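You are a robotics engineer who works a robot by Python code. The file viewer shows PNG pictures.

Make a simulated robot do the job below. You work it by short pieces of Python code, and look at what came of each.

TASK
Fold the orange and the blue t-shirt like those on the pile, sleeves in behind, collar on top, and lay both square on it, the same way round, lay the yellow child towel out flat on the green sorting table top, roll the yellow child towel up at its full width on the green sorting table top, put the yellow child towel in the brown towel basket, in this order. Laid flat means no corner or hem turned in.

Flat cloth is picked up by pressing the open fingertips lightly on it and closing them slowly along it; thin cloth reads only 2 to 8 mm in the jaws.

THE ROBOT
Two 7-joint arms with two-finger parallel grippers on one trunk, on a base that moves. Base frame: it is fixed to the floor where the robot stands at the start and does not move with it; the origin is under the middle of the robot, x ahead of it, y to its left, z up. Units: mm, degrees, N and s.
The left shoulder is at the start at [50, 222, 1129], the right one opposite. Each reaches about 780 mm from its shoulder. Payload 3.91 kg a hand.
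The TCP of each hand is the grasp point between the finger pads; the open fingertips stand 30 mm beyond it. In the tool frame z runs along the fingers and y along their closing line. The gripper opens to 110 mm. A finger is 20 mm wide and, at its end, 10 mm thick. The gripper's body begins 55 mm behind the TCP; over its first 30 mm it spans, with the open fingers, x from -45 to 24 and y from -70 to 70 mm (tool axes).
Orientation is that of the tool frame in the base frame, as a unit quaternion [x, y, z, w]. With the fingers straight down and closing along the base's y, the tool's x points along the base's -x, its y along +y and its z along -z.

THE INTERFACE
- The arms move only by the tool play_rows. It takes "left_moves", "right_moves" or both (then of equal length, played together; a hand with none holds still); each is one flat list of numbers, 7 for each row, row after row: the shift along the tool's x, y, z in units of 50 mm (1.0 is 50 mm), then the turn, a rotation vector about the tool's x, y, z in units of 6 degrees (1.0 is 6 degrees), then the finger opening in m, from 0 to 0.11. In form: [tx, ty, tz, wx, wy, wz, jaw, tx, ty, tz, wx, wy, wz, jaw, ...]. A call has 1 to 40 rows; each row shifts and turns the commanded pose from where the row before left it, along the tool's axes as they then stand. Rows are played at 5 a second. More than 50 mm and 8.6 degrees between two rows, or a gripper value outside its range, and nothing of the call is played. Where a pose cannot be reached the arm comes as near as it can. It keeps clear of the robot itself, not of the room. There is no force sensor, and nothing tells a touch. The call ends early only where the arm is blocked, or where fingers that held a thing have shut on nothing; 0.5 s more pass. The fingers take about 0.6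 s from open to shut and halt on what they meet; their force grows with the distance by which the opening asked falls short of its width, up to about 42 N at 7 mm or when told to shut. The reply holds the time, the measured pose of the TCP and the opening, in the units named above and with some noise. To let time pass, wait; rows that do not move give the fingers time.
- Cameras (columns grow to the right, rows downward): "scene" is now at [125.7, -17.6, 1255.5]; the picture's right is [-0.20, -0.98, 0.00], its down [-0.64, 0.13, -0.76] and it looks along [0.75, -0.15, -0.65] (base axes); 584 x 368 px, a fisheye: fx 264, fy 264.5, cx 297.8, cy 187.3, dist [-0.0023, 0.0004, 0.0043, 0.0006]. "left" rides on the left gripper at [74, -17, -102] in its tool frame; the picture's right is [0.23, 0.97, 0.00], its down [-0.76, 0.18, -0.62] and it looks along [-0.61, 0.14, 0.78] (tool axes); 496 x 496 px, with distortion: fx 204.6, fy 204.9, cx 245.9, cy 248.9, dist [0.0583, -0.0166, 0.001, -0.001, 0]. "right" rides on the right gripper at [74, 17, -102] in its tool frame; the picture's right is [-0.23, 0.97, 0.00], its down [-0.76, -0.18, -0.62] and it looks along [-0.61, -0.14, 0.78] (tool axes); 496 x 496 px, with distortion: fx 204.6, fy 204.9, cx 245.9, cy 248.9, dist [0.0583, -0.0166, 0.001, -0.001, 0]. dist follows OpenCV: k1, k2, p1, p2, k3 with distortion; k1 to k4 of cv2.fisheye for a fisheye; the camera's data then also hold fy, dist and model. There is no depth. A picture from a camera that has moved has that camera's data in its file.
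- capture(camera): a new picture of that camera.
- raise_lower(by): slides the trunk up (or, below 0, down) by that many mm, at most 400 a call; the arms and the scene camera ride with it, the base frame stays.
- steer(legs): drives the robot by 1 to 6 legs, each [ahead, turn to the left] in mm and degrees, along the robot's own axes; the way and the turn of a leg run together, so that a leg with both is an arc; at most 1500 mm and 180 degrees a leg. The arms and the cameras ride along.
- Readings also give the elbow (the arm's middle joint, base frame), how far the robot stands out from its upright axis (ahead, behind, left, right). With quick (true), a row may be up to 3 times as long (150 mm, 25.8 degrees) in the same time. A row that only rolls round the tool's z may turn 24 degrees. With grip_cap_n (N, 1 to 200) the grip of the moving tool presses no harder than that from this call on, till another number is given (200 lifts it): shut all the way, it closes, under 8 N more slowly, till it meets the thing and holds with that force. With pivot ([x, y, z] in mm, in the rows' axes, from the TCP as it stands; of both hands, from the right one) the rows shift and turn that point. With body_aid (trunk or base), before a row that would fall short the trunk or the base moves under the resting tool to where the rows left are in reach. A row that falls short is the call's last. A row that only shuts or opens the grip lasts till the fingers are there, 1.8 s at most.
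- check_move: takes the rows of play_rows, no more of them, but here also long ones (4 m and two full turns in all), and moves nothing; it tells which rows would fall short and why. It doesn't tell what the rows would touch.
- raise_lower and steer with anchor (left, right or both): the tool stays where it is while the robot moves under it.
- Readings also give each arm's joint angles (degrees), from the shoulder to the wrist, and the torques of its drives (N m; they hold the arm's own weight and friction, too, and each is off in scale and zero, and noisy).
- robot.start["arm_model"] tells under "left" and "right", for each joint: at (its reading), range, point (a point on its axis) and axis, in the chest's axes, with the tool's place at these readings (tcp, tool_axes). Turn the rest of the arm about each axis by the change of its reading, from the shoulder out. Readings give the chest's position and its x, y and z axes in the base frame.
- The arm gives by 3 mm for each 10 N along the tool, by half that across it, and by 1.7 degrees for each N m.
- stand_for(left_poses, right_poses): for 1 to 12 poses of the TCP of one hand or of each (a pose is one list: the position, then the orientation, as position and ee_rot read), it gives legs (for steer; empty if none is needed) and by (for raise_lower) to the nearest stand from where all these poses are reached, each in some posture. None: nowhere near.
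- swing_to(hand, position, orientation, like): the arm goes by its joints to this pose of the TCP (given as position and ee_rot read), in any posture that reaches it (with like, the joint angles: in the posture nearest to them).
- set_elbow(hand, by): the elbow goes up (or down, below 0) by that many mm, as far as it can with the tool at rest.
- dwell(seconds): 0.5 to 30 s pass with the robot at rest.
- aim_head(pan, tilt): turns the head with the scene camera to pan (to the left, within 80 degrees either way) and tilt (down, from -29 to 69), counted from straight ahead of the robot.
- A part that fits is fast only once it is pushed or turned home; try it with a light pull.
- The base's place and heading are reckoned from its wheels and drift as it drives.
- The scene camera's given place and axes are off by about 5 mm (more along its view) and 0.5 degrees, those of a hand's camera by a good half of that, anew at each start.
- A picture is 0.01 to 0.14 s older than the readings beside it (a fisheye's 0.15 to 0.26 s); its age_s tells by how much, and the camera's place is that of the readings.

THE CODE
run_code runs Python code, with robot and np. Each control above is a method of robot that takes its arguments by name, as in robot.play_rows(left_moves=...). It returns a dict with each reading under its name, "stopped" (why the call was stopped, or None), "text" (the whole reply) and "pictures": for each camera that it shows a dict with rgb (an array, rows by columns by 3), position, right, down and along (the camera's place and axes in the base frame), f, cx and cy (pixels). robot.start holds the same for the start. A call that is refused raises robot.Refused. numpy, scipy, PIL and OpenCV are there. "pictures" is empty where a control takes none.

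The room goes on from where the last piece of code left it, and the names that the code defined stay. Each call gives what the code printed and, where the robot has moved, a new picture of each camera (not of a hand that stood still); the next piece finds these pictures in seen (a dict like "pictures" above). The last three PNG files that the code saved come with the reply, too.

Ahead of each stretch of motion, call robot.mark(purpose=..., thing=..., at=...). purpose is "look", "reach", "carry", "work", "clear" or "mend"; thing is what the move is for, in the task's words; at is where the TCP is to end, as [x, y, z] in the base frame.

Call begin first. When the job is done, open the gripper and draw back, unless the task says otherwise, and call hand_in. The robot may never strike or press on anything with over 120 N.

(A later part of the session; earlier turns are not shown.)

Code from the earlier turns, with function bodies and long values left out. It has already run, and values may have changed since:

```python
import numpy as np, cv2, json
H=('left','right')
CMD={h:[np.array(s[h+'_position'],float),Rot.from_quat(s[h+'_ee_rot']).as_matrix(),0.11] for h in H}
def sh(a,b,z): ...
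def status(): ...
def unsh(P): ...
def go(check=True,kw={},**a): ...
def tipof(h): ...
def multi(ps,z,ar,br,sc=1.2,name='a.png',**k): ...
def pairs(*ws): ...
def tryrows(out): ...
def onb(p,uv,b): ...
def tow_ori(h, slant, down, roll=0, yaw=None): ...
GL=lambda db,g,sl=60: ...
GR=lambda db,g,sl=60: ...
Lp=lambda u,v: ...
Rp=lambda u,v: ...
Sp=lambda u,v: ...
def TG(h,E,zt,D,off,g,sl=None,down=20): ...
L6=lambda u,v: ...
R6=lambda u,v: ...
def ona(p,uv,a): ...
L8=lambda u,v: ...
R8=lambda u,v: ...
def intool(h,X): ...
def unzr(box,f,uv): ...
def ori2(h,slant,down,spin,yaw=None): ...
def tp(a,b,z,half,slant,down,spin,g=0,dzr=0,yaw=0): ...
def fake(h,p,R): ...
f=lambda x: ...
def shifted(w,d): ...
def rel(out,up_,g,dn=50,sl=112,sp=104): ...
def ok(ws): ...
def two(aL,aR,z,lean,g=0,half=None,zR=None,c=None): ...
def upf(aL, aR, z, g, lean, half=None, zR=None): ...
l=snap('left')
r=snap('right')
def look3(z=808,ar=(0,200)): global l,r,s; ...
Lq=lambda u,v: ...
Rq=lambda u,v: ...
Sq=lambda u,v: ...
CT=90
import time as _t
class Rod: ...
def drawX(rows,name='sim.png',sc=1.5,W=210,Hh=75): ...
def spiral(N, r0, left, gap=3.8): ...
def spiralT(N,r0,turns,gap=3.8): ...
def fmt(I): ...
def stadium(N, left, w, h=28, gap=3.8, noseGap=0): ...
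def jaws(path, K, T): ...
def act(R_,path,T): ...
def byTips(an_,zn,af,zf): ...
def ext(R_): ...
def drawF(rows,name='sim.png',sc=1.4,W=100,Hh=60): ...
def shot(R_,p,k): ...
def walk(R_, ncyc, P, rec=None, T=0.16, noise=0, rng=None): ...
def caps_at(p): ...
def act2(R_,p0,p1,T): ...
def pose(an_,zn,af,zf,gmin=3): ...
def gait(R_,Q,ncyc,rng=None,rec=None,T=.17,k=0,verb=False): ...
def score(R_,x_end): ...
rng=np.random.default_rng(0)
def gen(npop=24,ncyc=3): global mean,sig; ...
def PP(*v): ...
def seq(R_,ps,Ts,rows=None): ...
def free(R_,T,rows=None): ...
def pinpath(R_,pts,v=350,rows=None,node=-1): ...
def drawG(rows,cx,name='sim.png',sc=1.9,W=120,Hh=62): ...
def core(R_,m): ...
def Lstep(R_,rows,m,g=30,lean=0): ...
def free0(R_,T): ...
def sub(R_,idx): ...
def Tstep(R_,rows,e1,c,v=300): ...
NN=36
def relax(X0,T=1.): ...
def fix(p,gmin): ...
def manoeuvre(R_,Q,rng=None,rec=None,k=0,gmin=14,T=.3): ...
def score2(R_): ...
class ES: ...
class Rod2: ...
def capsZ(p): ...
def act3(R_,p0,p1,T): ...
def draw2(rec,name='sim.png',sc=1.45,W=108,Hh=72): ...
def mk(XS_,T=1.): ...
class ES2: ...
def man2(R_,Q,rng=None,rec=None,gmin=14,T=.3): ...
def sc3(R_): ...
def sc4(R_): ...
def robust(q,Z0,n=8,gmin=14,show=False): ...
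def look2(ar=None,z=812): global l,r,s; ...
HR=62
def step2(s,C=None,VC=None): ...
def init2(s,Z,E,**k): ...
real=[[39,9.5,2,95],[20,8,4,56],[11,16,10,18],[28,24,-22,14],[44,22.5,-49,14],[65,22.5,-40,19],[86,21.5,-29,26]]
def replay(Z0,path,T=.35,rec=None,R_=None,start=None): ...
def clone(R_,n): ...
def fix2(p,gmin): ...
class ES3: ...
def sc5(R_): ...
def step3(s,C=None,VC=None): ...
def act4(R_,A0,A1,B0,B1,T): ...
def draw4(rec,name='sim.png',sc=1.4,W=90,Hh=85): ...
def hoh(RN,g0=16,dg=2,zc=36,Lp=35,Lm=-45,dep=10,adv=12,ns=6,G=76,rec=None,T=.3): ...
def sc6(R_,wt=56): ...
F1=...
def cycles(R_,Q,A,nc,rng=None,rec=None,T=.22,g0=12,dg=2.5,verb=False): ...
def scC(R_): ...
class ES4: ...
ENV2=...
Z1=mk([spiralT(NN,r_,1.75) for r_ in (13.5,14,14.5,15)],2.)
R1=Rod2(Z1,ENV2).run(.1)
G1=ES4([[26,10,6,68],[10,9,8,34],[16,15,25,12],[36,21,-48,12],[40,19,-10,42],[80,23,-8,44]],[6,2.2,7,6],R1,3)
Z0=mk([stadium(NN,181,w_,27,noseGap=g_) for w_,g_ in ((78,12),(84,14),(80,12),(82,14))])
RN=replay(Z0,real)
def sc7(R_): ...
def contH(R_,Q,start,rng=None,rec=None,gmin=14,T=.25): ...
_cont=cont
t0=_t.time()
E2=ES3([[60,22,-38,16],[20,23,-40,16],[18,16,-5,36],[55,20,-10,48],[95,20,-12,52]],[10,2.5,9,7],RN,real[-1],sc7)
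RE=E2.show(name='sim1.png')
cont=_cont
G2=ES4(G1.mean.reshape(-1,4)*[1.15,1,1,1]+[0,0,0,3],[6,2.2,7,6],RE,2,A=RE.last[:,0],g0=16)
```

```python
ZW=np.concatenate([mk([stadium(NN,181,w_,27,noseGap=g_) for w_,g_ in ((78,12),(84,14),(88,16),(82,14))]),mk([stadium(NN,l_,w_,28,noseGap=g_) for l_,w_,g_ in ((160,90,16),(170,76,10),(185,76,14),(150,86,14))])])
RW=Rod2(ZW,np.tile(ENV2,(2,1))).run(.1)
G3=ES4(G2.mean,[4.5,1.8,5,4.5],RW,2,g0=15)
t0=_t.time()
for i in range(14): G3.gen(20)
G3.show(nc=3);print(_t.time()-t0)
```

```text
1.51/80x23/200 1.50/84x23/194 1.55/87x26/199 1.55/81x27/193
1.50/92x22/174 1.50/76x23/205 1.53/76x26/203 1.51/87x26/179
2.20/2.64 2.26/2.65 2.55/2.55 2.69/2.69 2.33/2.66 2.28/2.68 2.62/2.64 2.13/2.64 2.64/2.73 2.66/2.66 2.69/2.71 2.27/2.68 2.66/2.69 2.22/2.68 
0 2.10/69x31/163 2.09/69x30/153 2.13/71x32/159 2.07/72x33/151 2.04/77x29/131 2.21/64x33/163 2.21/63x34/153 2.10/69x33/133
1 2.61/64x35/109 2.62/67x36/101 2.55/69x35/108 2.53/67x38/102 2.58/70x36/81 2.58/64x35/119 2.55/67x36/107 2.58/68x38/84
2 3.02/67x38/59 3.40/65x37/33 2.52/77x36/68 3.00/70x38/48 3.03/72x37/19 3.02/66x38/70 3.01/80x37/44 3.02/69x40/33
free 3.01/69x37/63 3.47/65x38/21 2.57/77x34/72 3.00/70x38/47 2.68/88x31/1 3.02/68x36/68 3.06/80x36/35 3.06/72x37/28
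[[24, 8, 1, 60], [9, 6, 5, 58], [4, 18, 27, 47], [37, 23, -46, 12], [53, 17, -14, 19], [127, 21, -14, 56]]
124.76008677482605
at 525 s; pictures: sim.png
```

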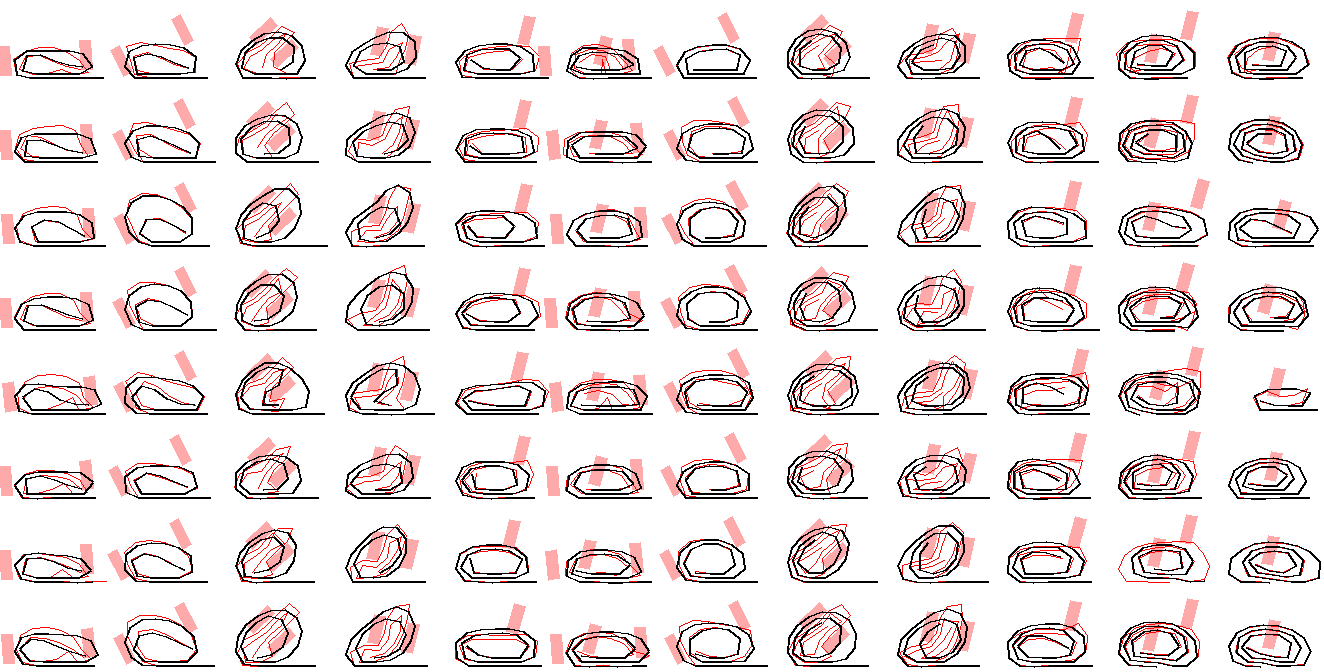

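```python
CY=np.array([[24,8,1,60],[9,7,5,58],[4,18,27,47],[37,23,-46,14],[53,18,-14,19],[127,21,-14,56]],float)
t0=_t.time()
# finer mesh
class RodF(Rod2):
    def __init__(s,Z,E): Rod2.__init__(s,Z,E,dt=3.3e-4)
Zf=np.repeat(np.array([(lambda x:x[:,0]+1j*x[:,1])(stadium(54,181,w_,27,noseGap=g_)) for w_,g_ in ((78,12),(84,14),(88,16),(82,14))]),2,0)
Rf=RodF(Zf,ENV2).run(1.);print('fine',Rf.txt());rec=[];cycles(Rf,np.tile(CY.ravel(),(4,1)),None,3,None,rec,g0=15,verb=True)
for nm,tr in dict(back=[[55,21,-26,24],[22,13,-8,36],[9,7,5,58]],back2=[[55,21,-26,24],[15,13,-8,36],[-5,7,5,58],[-10,18,27,47],[23,23,-46,14],[39,18,-14,19],[113,21,-14,56]],on=[[127,21,-14,56]]).items():
    path=tr+(CY[2:].tolist() if nm=='back' else []);R_=clone(RN,1);rec=[];contH(R_,np.tile(np.ravel(path).astype(float),(4,1)),real[-1],None,rec);print(nm,R_.txt())
    if nm=='back': draw2(rec,sc=1.8)
    cycles(R_,np.tile(CY.ravel(),(4,1)),R_.last,2,None,[],g0=17,verb=True)
print(_t.time()-t0)
```

```text
fine 1.50/78x25/198 1.50/83x24/196 1.56/86x26/198 1.54/81x28/195
0 2.11/65x31/153 2.13/65x32/154 2.10/76x32/153 2.07/75x33/149
1 2.59/70x33/99 2.57/68x33/107 2.56/74x34/98 2.50/77x36/99
2 3.09/73x36/43 3.00/75x37/53 3.11/80x36/34 2.44/78x34/50
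free 3.01/73x36/41 3.00/75x36/47 3.06/79x37/32 2.55/78x34/56
back 1.49/82x27/160 1.50/128x23/164 1.50/91x27/151 1.35/118x39/149
0 1.50/89x32/113 1.13/117x40/123 2.00/125x51/101 1.43/112x44/103
1 1.72/80x35/69 1.27/91x33/91 2.13/98x40/48 1.51/121x35/55
free 1.60/82x31/74 1.00/108x30/110 2.00/133x30/73 1.00/181x20/81
back2 1.46/79x30/173 1.53/122x22/169 1.53/88x30/168 1.40/120x31/163
0 1.50/76x31/129 1.24/113x38/127 2.11/85x31/116 1.45/111x47/118
1 2.56/70x32/85 1.33/87x34/91 2.55/76x36/60 1.49/123x37/73
free 2.51/73x31/82 1.00/114x28/119 2.57/78x33/71 1.00/163x20/102
on 2.02/77x30/156 1.50/118x39/145 2.00/89x31/143 1.57/125x37/145
0 2.51/71x34/115 1.55/117x44/103 2.44/78x37/98 1.43/116x44/101
1 3.00/72x35/64 1.48/116x31/61 2.63/81x35/55 1.49/93x31/56
free 3.00/71x36/67 1.44/125x29/71 2.55/80x33/61 1.51/93x31/51
10.739783763885498
at 525 s; pictures: sim.png
```

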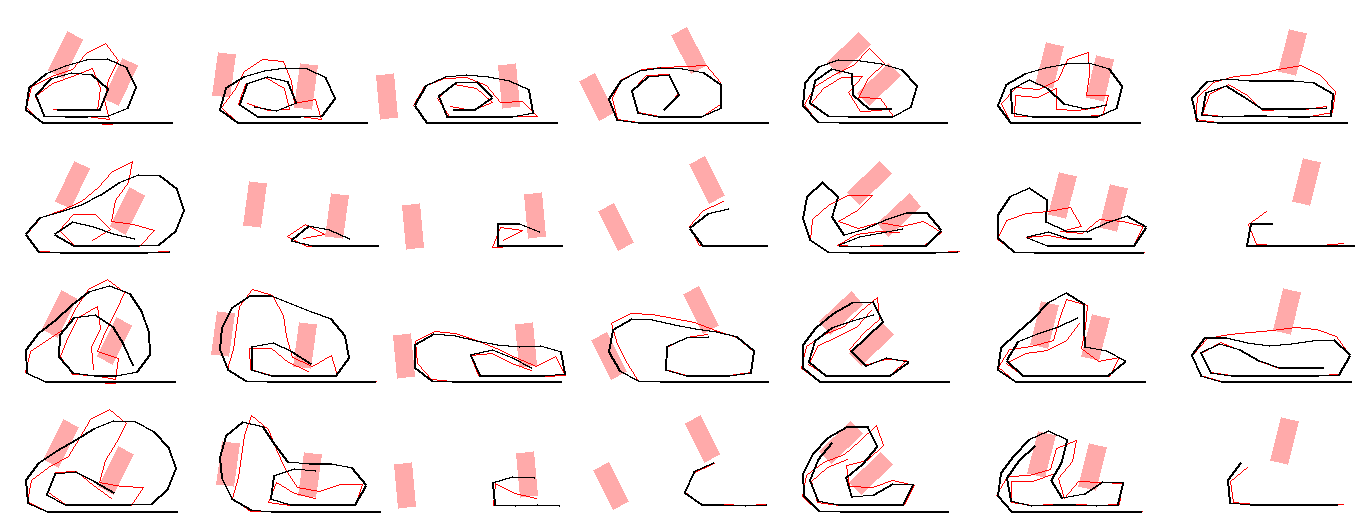

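```python
Z0=np.concatenate([mk([stadium(NN,181,w_,27,noseGap=g_) for w_,g_ in ((78,12),(84,14),(80,12),(82,14))]),mk([stadium(NN,181,w_,27,noseGap=g_) for w_,g_ in ((84,12),(76,10),(75,10),(76,10))])]);RN=replay(Z0,real);print(RN.txt())
def sc8(R_):
    n,w,h=R_.ext();tu,wig=R_.turns();return np.nan_to_num(.6*np.maximum(tu,0)-.5*wig-.025*np.maximum(0,w-62)-1.0*(tu<1.3),nan=-2)
t0=_t.time()
E3=ES3([[70,24,-48,14],[5,26,-48,14],[0,22,-25,16],[14,18,-8,50],[30,20,-5,80]],[12,3,9,7],RN,real[-1],sc8,T=.25)
for i in range(16): E3.gen(20)
RE=E3.show();print(_t.time()-t0)
```

```text
1.51/80x23/200 1.50/84x23/194 1.53/78x26/193 1.55/81x27/193
1.50/84x23/198 1.50/78x23/203 1.54/73x26/205 1.54/75x28/203
2.00/74x39/165 2.00/88x49/157 1.90/77x56/156 1.91/88x52/155 2.00/74x38/164 1.92/87x44/167 1.90/74x52/167 1.94/76x49/165
-0.28/0.35 0.27/0.27 -0.05/0.32 0.15/0.36 0.02/0.42 0.10/0.43 0.37/0.53 0.44/0.50 0.47/0.50 0.51/0.51 0.48/0.49 0.49/0.51 0.46/0.50 0.48/0.51 0.51/0.51 0.52/0.52 
2.00/67x31/217 1.49/95x24/214 1.59/70x28/228 1.43/89x32/224 2.00/63x31/210 1.50/92x26/227 1.56/66x27/226 1.59/65x30/229
[[57, 22, -50, 14], [-16, 32, -49, 41], [-1, 21, -40, 20], [30, 26, 10, 47], [23, 30, -29, 69]]
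97.26147413253784
at 525 s; pictures: sim.png
```

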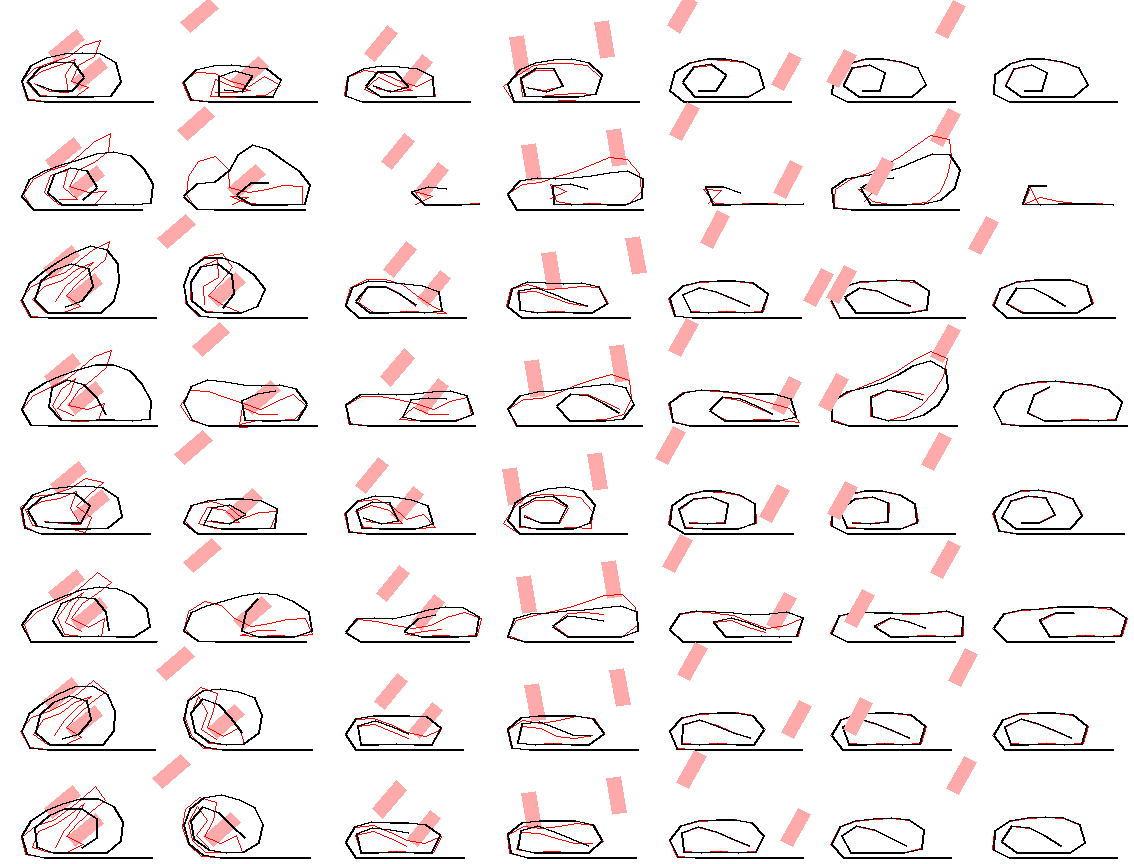

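```python
robot.mark(purpose='mend',thing='yellow child towel (take up the slack)',at=list(sh(72,CT+HR,843)))
go(v=60,w=35,**pairs(two(102,103,823,-48,.014),two(50,51,825,-49,.014)))
status();look2((-20,260))
```

```text
STOPPED: stopped in row 7 (right hand): the held thing left the tool; the commanded pose is now the measured one
time: 526.3
left_position: [468.6, -137.4, 843.2]
left_ee_rot: [0.679, 0.608, -0.275, -0.306]
left_finger_gap: 14.4
left_joint angles: [81.6, 3.1, -111.2, 55.8, 131.7, -100.4, -43.1]
left_joint torques: [13.73, -0.83, 5.67, -0.48, 0.33, -0.79, -0.01]
left_elbow: [450.0, 61.0, 1078.0]
right_position: [454.3, -261.5, 843.9]
right_ee_rot: [-0.608, 0.678, 0.306, -0.276]
right_finger_gap: 15.6
right_joint angles: [81.3, 19.3, -107.9, 69.3, 127.1, -99.4, -41.0]
right_joint torques: [12.49, -0.29, 5.06, -0.45, 0.49, -0.73, -0.02]
right_elbow: [401.0, -459.0, 1079.0]
left joints allow a turn about the
Traceback (most recent call last):
  File "code227", line 2, in <module>
    go(v=60,w=35,**pairs(two(102,103,823,-48,.014),two(50,51,825,-49,.014)))
    ~~^^^^^^^^^^^^^^^^^^^^^^^^^^^^^^^^^^^^^^^^^^^^^^^^^^^^^^^^^^^^^^^^^^^^^^
  File "code14", line 40, in go
    def go(check=True,kw={},**a): return play(plan(**a),check,**kw)
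                                         ~~~~^^^^^^^^^^^^^^^^^^^^^^
  File "code14", line 38, in play
    print(r['text'][:600]);sync(hs);raise RuntimeError('stopped')
                                    ^^^^^^^^^^^^^^^^^^^^^^^^^^^^^
RuntimeError: stopped
at 526 s; pictures: scene, right, left
```

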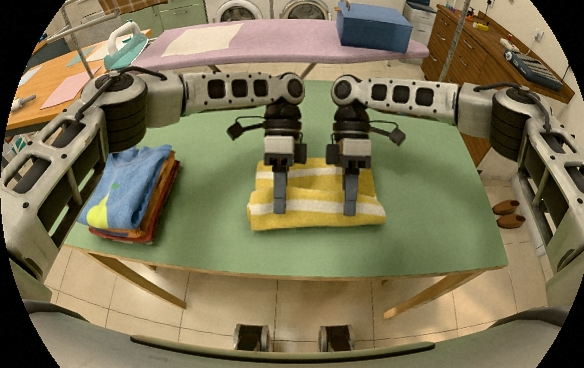

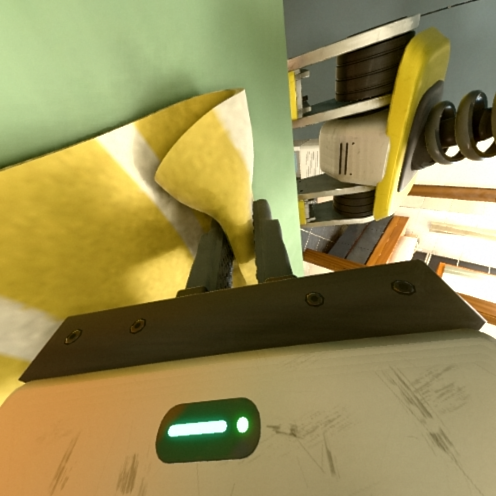

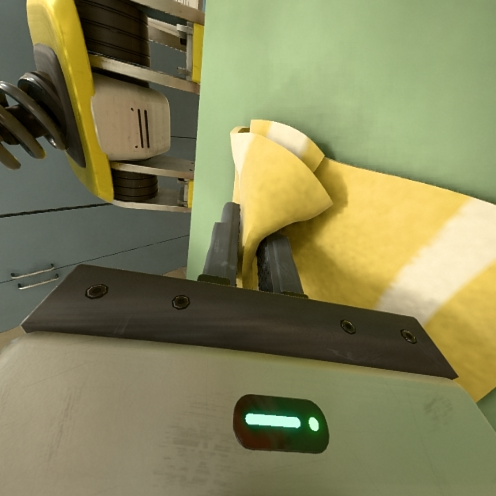

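```python
status();print([unsh(tipof(h)).round(1) for h in H]);look2((-20,260))
```

```text
left [468.6, -137.4, 843.2] cmd [ 468.6 -137.4  843.2] gap 14.4 q [81.6, 3.1, -111.2, 55.8, 131.7, -100.4, -43.1] elb [450.0, 61.0, 1078.0] tq [13.73, -0.83, 5.67, -0.48, 0.33, -0.79, -0.01]
right [454.3, -261.5, 843.9] cmd [ 454.3 -261.5  843.9] gap 15.6 q [81.3, 19.3, -107.9, 69.3, 127.1, -99.4, -41.0] elb [401.0, -459.0, 1079.0] tq [12.49, -0.29, 5.06, -0.45, 0.49, -0.73, -0.02]
t 526.3 base [89.6, -133.8, -4.1] chest [90.9, -132.8, 1128.6] head [0.0, 53.9]
[array([ 73.3, 151.5, 823.4]), array([ 72.8,  26.5, 824.1])]
at 526 s; pictures: h.png
```

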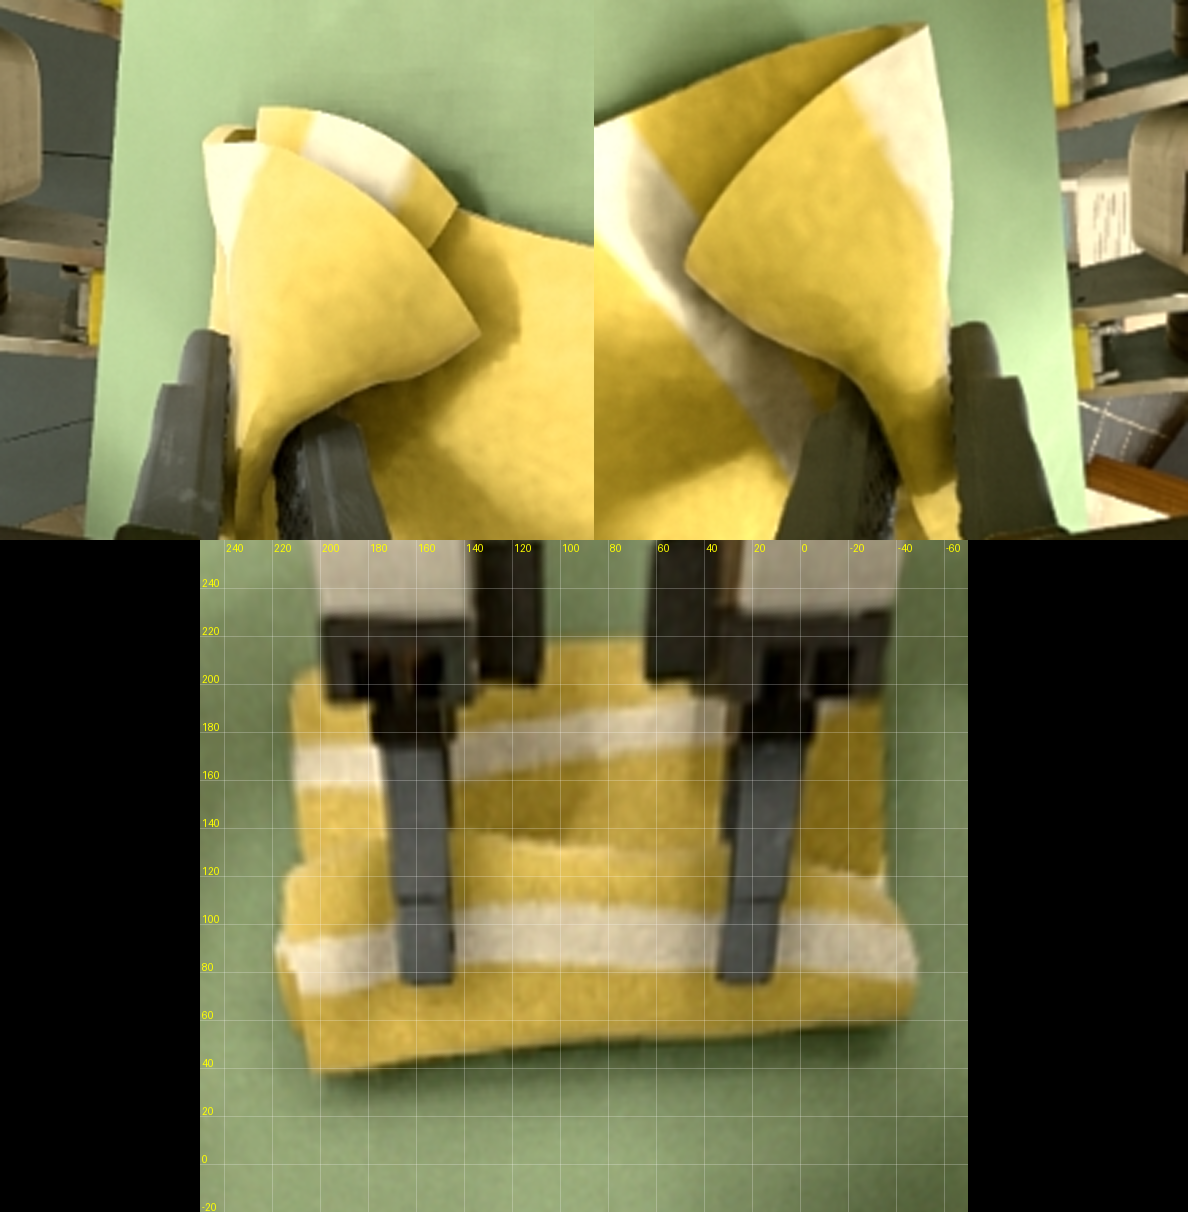

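```python
for h in H: CMD[h][2]=.012
go(v=60,w=35,**pairs(two(68,72,848,-49,.010),two(52,60,846,-49,.010),two(42,52,829,-49,.010)))
status();look2((-20,260))
```

```text
left [438.0, -133.8, 849.1] cmd [ 437.7 -133.5  848.7] gap 12.7 q [83.0, 7.6, -110.9, 67.9, 132.4, -95.8, -37.4] elb [452.0, 84.0, 1085.0] tq [13.12, -0.66, 5.99, 0.14, 0.3, -0.65, 0.04]
right [433.7, -257.9, 848.7] cmd [ 433.9 -257.9  848.7] gap 13.0 q [81.2, 22.0, -106.8, 76.3, 126.8, -97.6, -36.9] elb [396.0, -472.0, 1079.0] tq [12.35, -0.38, 5.22, -0.03, 0.51, -0.69, 0.04]
t 528.2 base [89.6, -133.8, -4.1] chest [90.8, -132.8, 1128.2] head [0.0, 53.9]
at 528 s; pictures: scene, right, left, h.png
```

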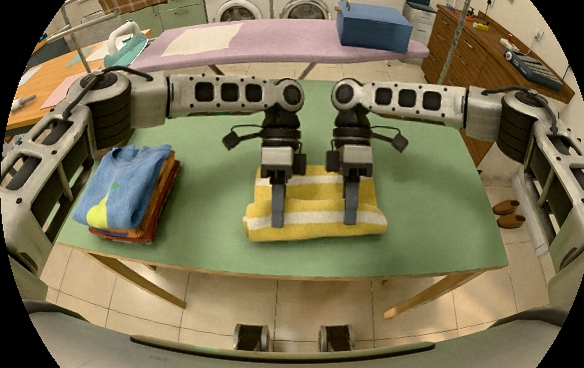

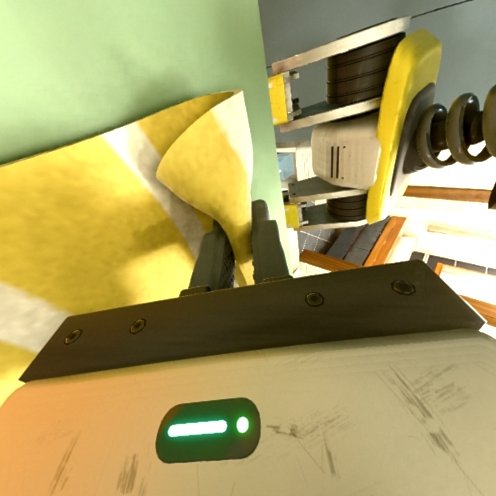

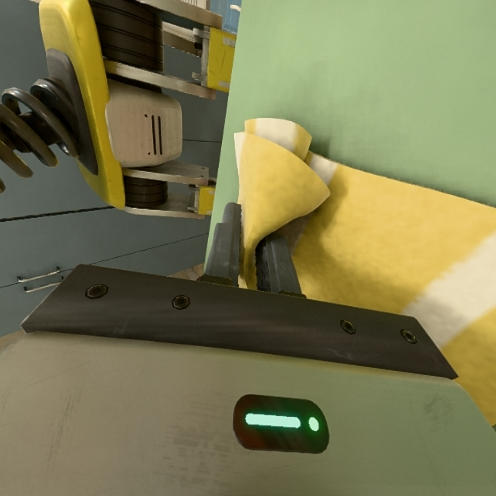

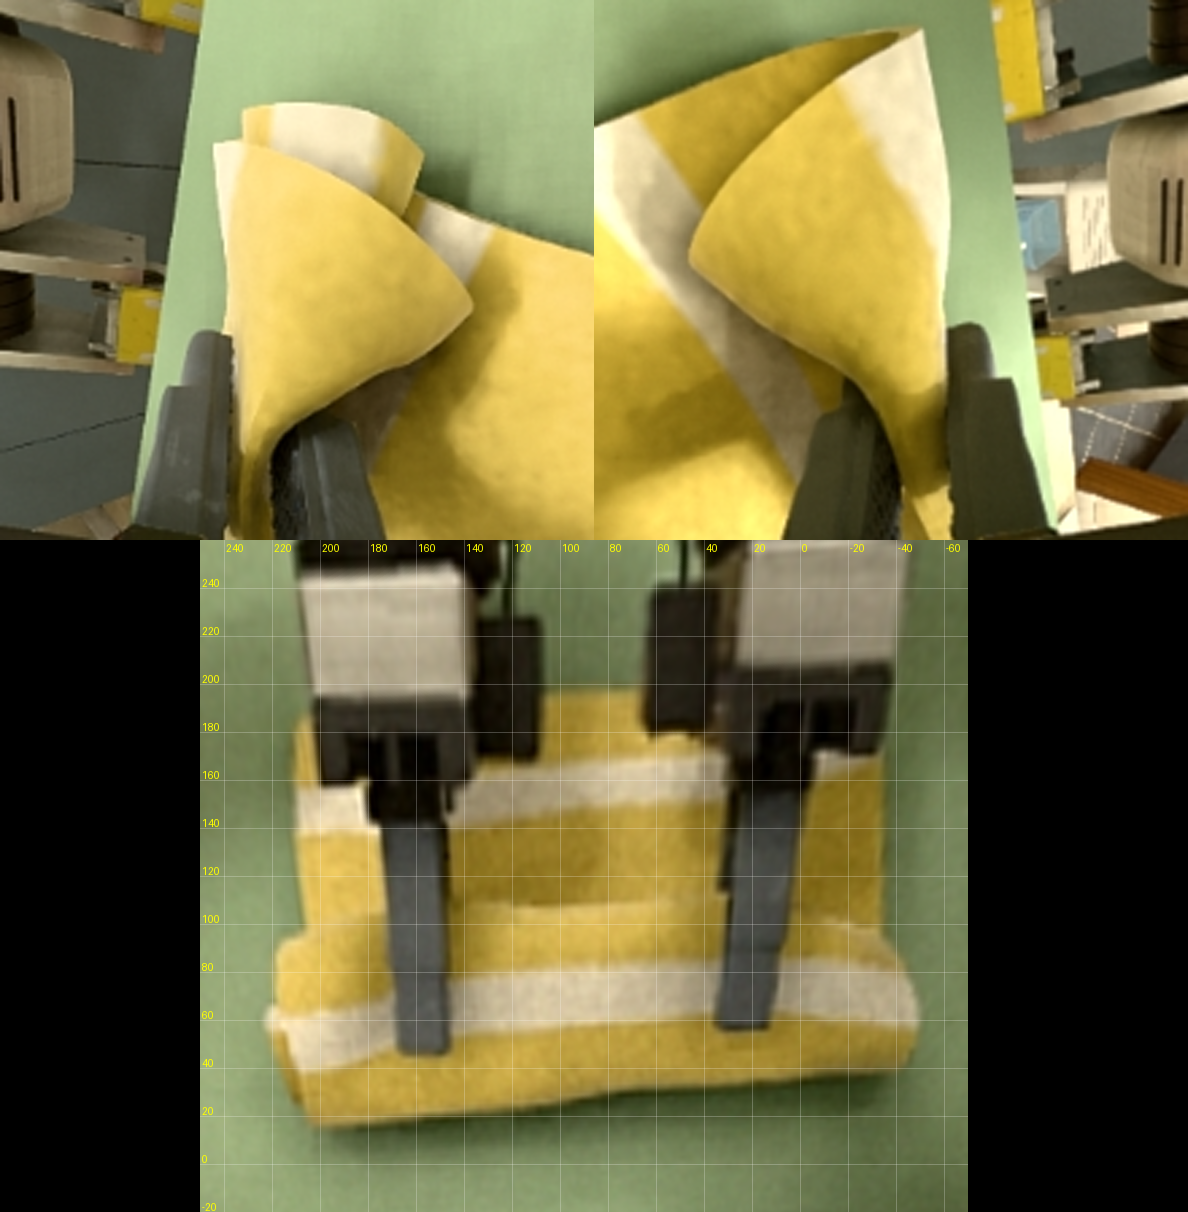

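```python
real2=real+[[59,23,-48,15],[30,23.5,-49,15],[27,48,-49,13],[13,46,-49,13],[4,29,-49,13]]
ENV2=np.array([(6000,mc,mt,kt,1.5,.05,2) for mt in (.15,.3) for mc in (.3,.6) for kt in (.4,1.)])
Z0=mk([stadium(NN,181,79,27,noseGap=13)]*8);R_=Rod2(Z0,ENV2);e0=R_.Z[1::2,-1].real.copy();rec=[];prev=None
for i,p in enumerate(real2):
    replay(None,[p],R_=R_,start=prev,rec=rec if i in (2,4,6,8,11) else None);prev=p
    if i in (2,4,6,8,11): print(i,'nose',R_.ext()[0].round(),'hem',(R_.Z[1::2,-1].real-e0).round(),R_.turns()[0].round(2))
draw2(rec,sc=1.3)
print('real nose: -4,20,37,8(3..14),-14 ; hem 0,0,0,-22(-35..-13),-40')
```

```text
1.54/80x25/203 1.54/80x25/203 1.52/80x25/200 1.52/80x25/200 1.54/80x25/203 1.54/80x25/203 1.52/80x25/200 1.52/80x25/200
2 nose [-10. -10. -13. -11. -11. -10. -12. -10.] hem [ 0. -0. -3. -2.  0.  0. -0. -0.] [1.6 1.7 1.6 1.6 1.6 1.7 1.6 1.6]
4 nose [23. 24. 21. 24. 23. 24. 23. 24.] hem [ 0. -0. -2.  0.  0.  0. -0.  0.] [1.9 1.9 2.  1.7 1.9 1.9 2.  1.7]
6 nose [37. 37. 56. 37. 37. 37. 36. 36.] hem [ 1.  0. 36.  2.  0.  0.  0.  0.] [2.  2.  1.9 2.  2.  2.  1.9 2. ]
8 nose [ -1.  -1.   3. -14.  12.  13.  13. -12.] hem [-30. -31. -20. -54.  -0.  -1.   0. -51.] [2.  2.1 2.  2.  2.  2.1 1.6 2. ]
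11 nose [-17. -17. -12. -22.  -0.  -1.  -7. -30.] hem [-33. -34. -27. -39.  -2.  -3.   0. -52.] [2.  2.  1.7 1.9 1.8 1.9 1.2 1.9]
real nose: -4,20,37,8(3..14),-14 ; hem 0,0,0,-22(-35..-13),-40
at 528 s; pictures: sim.png
```

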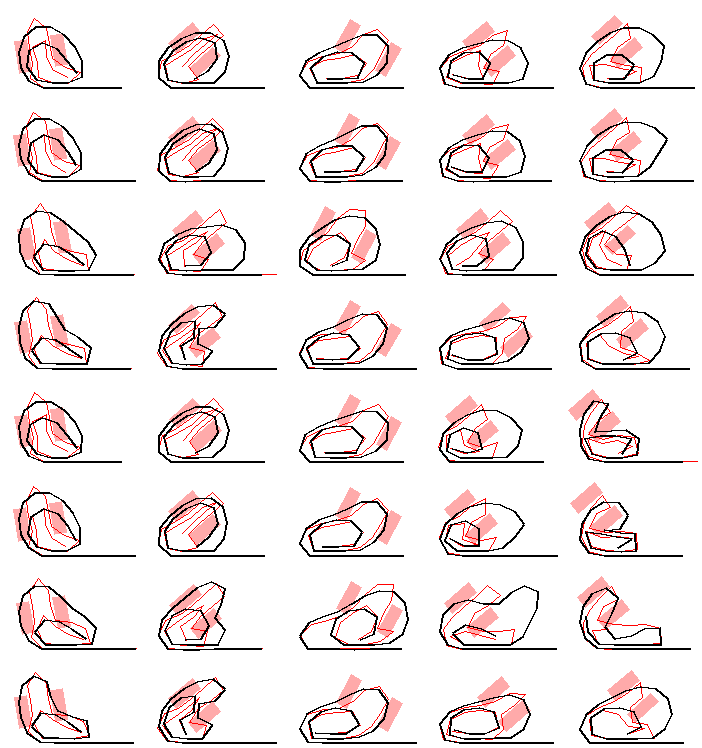

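```python
ENV2=np.array([(6000,.3,.16,.5,1.5,.05,2),(5500,.45,.22,1.,1.5,.05,2),(6500,.55,.2,.5,1.2,.05,2),(7000,.35,.25,.8,2,.05,2.5)])
ZW=np.concatenate([mk([stadium(NN,181,w_,27,noseGap=g_) for w_,g_ in ((78,12),(84,14),(76,12),(82,14))]),mk([stadium(NN,l_,w_,28,noseGap=g_) for l_,w_,g_ in ((160,88,16),(170,76,10),(160,84,14),(190,72,12))])])
RW=Rod2(ZW,np.tile(ENV2,(2,1))).run(.1)
G4=ES4(CY,[4.5,1.8,5,4.5],RW,2,g0=15)
t0=_t.time()
for i in range(18): G4.gen(20)
G4.show(nc=3);print(_t.time()-t0)
```

```text
1.51/79x25/201 1.50/83x24/194 1.53/76x27/203 1.55/81x27/195
1.50/90x24/177 1.51/77x24/204 1.50/83x25/185 1.58/71x28/217
2.55/2.68 2.58/2.75 2.68/2.72 2.67/2.80 2.81/2.85 2.77/2.78 2.69/2.76 2.70/2.79 2.79/2.79 2.74/2.84 2.84/2.84 2.20/2.90 2.83/2.88 2.81/2.92 2.89/2.92 2.87/2.90 2.88/2.88 2.88/2.93 
0 2.02/67x32/155 2.30/63x34/155 2.31/62x35/156 2.23/61x33/155 2.09/77x28/135 2.39/63x35/154 2.34/69x34/131 2.18/58x34/178
1 2.18/77x31/109 2.94/60x37/104 2.98/61x37/95 2.78/61x38/99 2.52/72x34/70 2.94/60x38/103 3.00/70x37/63 2.68/61x36/108
2 2.55/77x35/46 3.77/57x42/29 3.60/57x41/31 3.49/63x40/29 2.82/80x34/1 3.78/57x42/29 3.08/80x37/1 3.44/60x42/40
free 2.54/79x32/44 3.90/57x39/10 3.63/57x41/28 3.47/62x41/30 2.67/84x33/1 3.90/57x39/9 3.08/72x36/3 3.01/61x40/71
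[[24, 19, -16, 58], [-3, 6, 4, 55], [10, 27, 26, 40], [37, 27, -33, 21], [59, 20, -29, 26], [127, 20, -2, 55]]
175.10908150672913
at 528 s; pictures: sim.png
```

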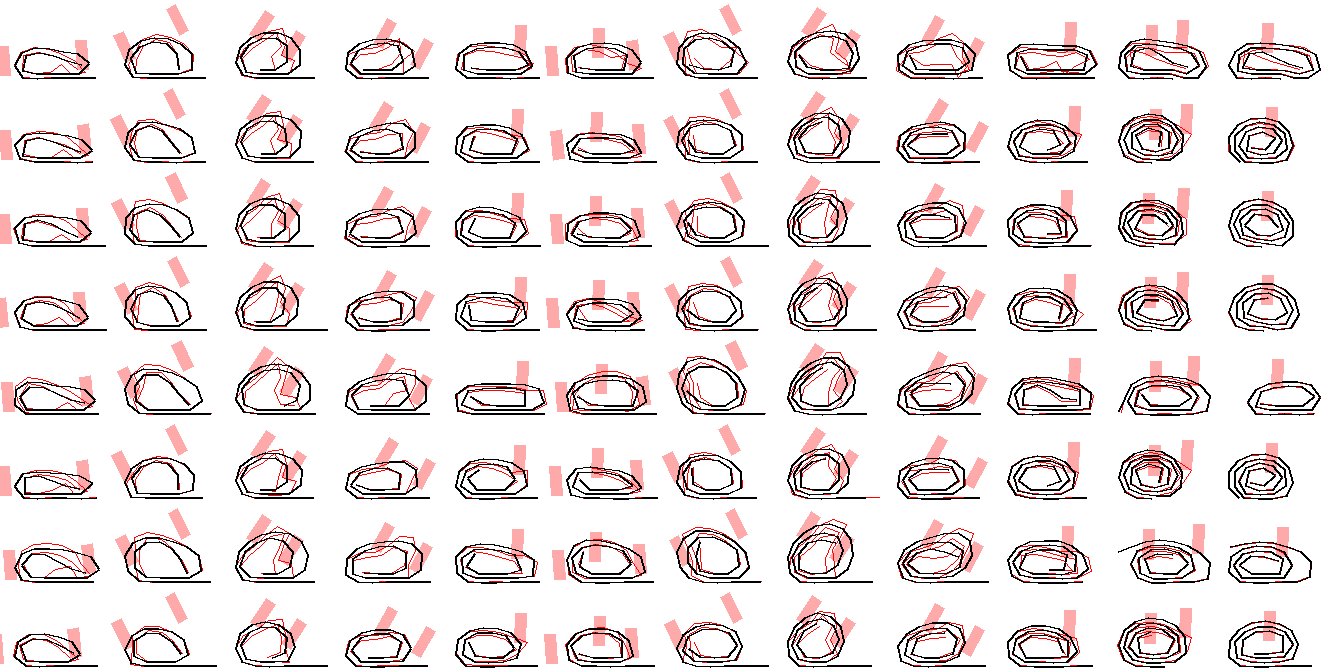

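```python
print(G4.mean.reshape(-1,4).round(1).tolist())
Z0=np.concatenate([mk([stadium(NN,181,w_,27,noseGap=g_) for w_,g_ in ((78,12),(84,14),(80,12),(82,14))]),mk([stadium(NN,181,w_,27,noseGap=g_) for w_,g_ in ((84,14),(76,12),(86,16),(76,10))])]);RN=replay(Z0,real2);print(RN.txt(),RN.ext()[0].round())
def sc9(R_):
    n,w,h=R_.ext();tu,wig=R_.turns();return np.nan_to_num(tu-.5*wig-.04*np.maximum(0,(w+h)/2-45),nan=-1)
t0=_t.time();cont=_cont
res=[]
for init in ([[-4,22,-45,16],[6,20,-20,34],[30,22,-10,48],[70,21,-4,55]],[[-10,26,-30,14],[-20,12,0,40],[-5,27,26,40],[22,27,-33,21],[44,20,-29,26],[112,20,-2,55]]):
    E4=ES3(init,[9,2.5,8,6],RN,real2[-1],sc9,T=.22)
    for i in range(11): E4.gen(20)
    RE=E4.show(name='sim%d.png'%len(res));res.append((E4,RE))
print(_t.time()-t0)
```

```text
[[23.8, 6.9, -15.7, 57.5], [-3.0, 4.3, 4.3, 55.5], [10.2, 27.5, 26.1, 39.7], [37.3, 26.8, -33.1, 21.1], [59.3, 20.1, -29.2, 25.8], [126.7, 20.3, -2.1, 55.3]]
1.51/79x25/201 1.50/83x24/194 1.53/78x26/194 1.55/81x27/195
1.52/83x24/198 1.50/77x25/203 1.53/84x25/194 1.54/76x27/203
2.00/69x49/185 1.91/59x50/168 1.86/78x51/162 1.57/49x58/177 1.99/62x50/192 2.00/58x53/198 1.82/71x50/184 1.73/66x51/186 [-17. -14. -25. -11.  -9.  -4. -16.  -9.]
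1.04/1.05 0.91/1.15 0.82/1.28 0.81/1.22 0.95/1.30 1.03/1.27 1.14/1.24 1.27/1.31 1.04/1.31 1.11/1.31 1.00/1.32 
2.00/80x33/204 2.00/88x31/191 2.00/88x33/172 1.57/91x26/202 2.01/78x31/200 2.00/76x31/206 2.00/82x33/193 1.56/78x27/203
[[-7, 31, -49, 38], [-4, 31, -42, 47], [19, 23, 10, 32], [63, 27, 8, 71]]
0.66/1.01 0.59/1.05 1.07/1.21 0.97/1.28 1.16/1.29 1.21/1.25 1.26/1.28 1.19/1.28 1.30/1.31 1.31/1.31 1.25/1.32 
1.99/80x31/184 2.01/83x31/182 1.51/98x25/177 1.58/93x25/189 1.95/75x33/194 1.99/77x31/191 2.00/83x33/180 1.58/83x26/193
[[-11, 30, -39, 48], [-5, 21, -25, 37], [17, 23, 35, 44], [42, 33, -31, 22], [63, 23, -35, 29], [106, 23, -12, 48]]
133.2624921798706
at 528 s; pictures: sim0.png, sim1.png
```

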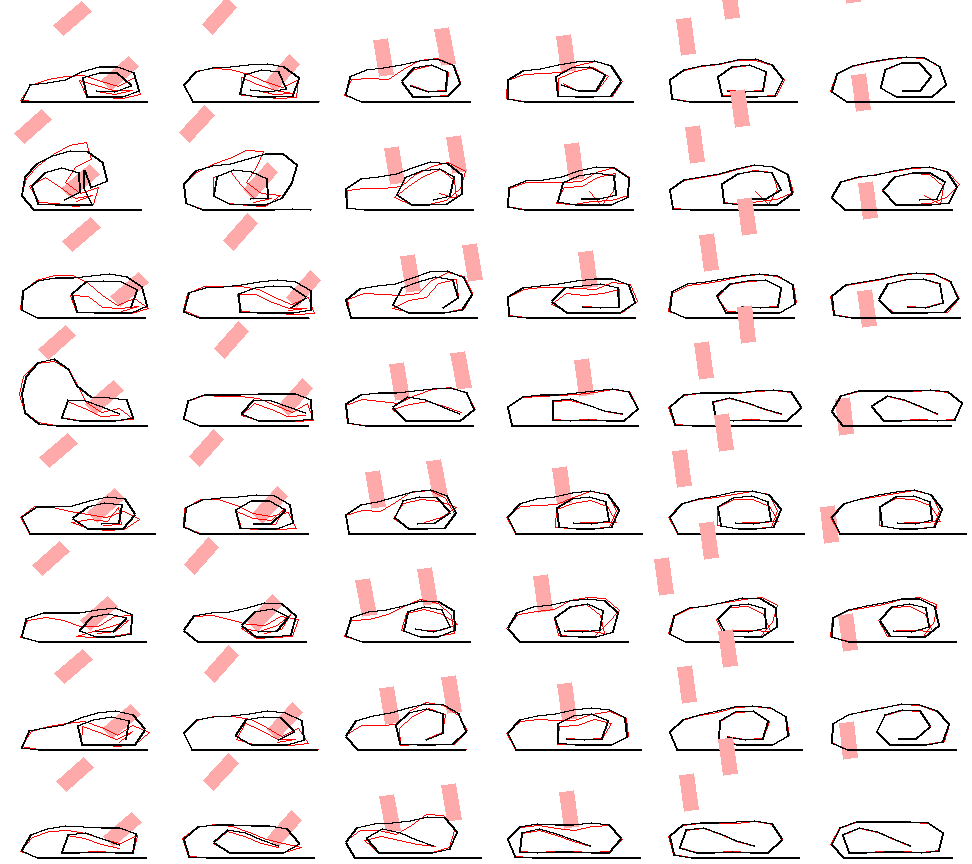

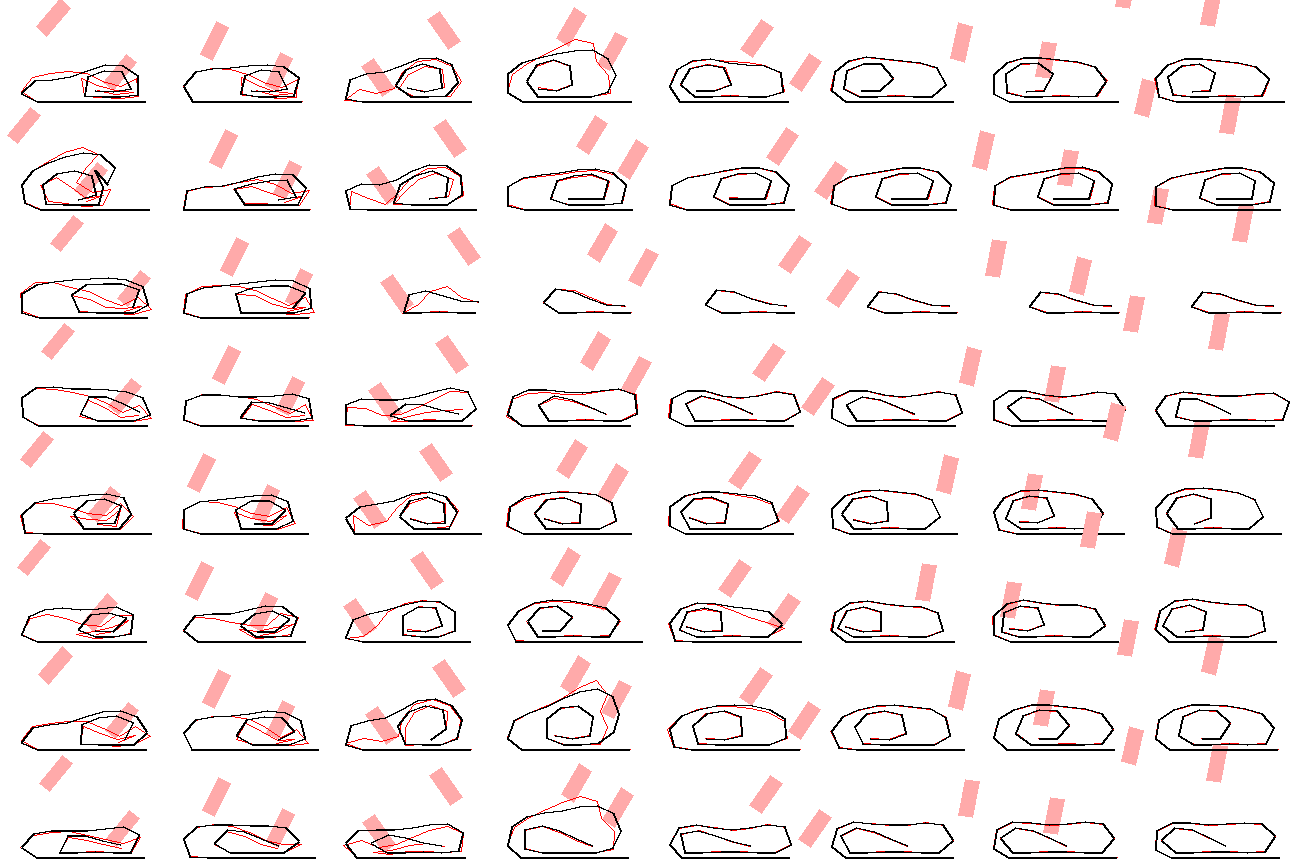

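```python
status()
robot.mark(purpose='clear',thing='yellow child towel (roll)',at=list(sh(55,CT+HR,878)))
go(v=60,w=35,**pairs(two(41,42,827,-49,.010),upf(35,36,832,24,-34),upf(34,35,829,42,-19),upf(32,33,827,66,-10),two(60,61,848,0,.098)))
status();look2((-40,230));multi([l,r],814,(-20,140),(-55,235),2.7,'a.png',grid=20)
```

```text
left [438.0, -133.8, 849.1] cmd [ 437.7 -133.5  848.7] gap 12.7 q [83.0, 7.6, -110.9, 67.9, 132.4, -95.8, -37.4] elb [452.0, 84.0, 1085.0] tq [13.12, -0.66, 5.99, 0.14, 0.3, -0.65, 0.04]
right [433.7, -257.9, 848.7] cmd [ 433.9 -257.9  848.7] gap 13.0 q [81.2, 22.0, -106.8, 76.3, 126.8, -97.6, -36.9] elb [396.0, -472.0, 1079.0] tq [12.35, -0.38, 5.22, -0.03, 0.51, -0.69, 0.04]
t 528.2 base [89.6, -133.8, -4.1] chest [90.8, -132.8, 1128.2] head [0.0, 53.9]
left [433.2, -133.1, 878.1] cmd [ 433.1 -133.   878. ] gap 98.2 q [105.3, 15.3, -117.1, 113.0, 95.4, -63.6, 0.6] elb [444.0, 126.0, 1195.0] tq [12.07, 0.44, 6.23, -0.66, -0.07, 0.02, 0.05]
right [420.7, -256.4, 878.1] cmd [ 420.3 -256.4  878. ] gap 98.2 q [99.5, 33.6, -112.5, 122.1, 87.8, -71.0, -0.4] elb [369.0, -526.0, 1161.0] tq [9.72, -0.07, 5.64, -0.46, 0.1, -0.11, -0.04]
t 530.6 base [89.6, -133.8, -4.1] chest [90.9, -132.9, 1126.6] head [0.0, 53.9]
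at 531 s; pictures: scene, right, left, h.png, a.png
```

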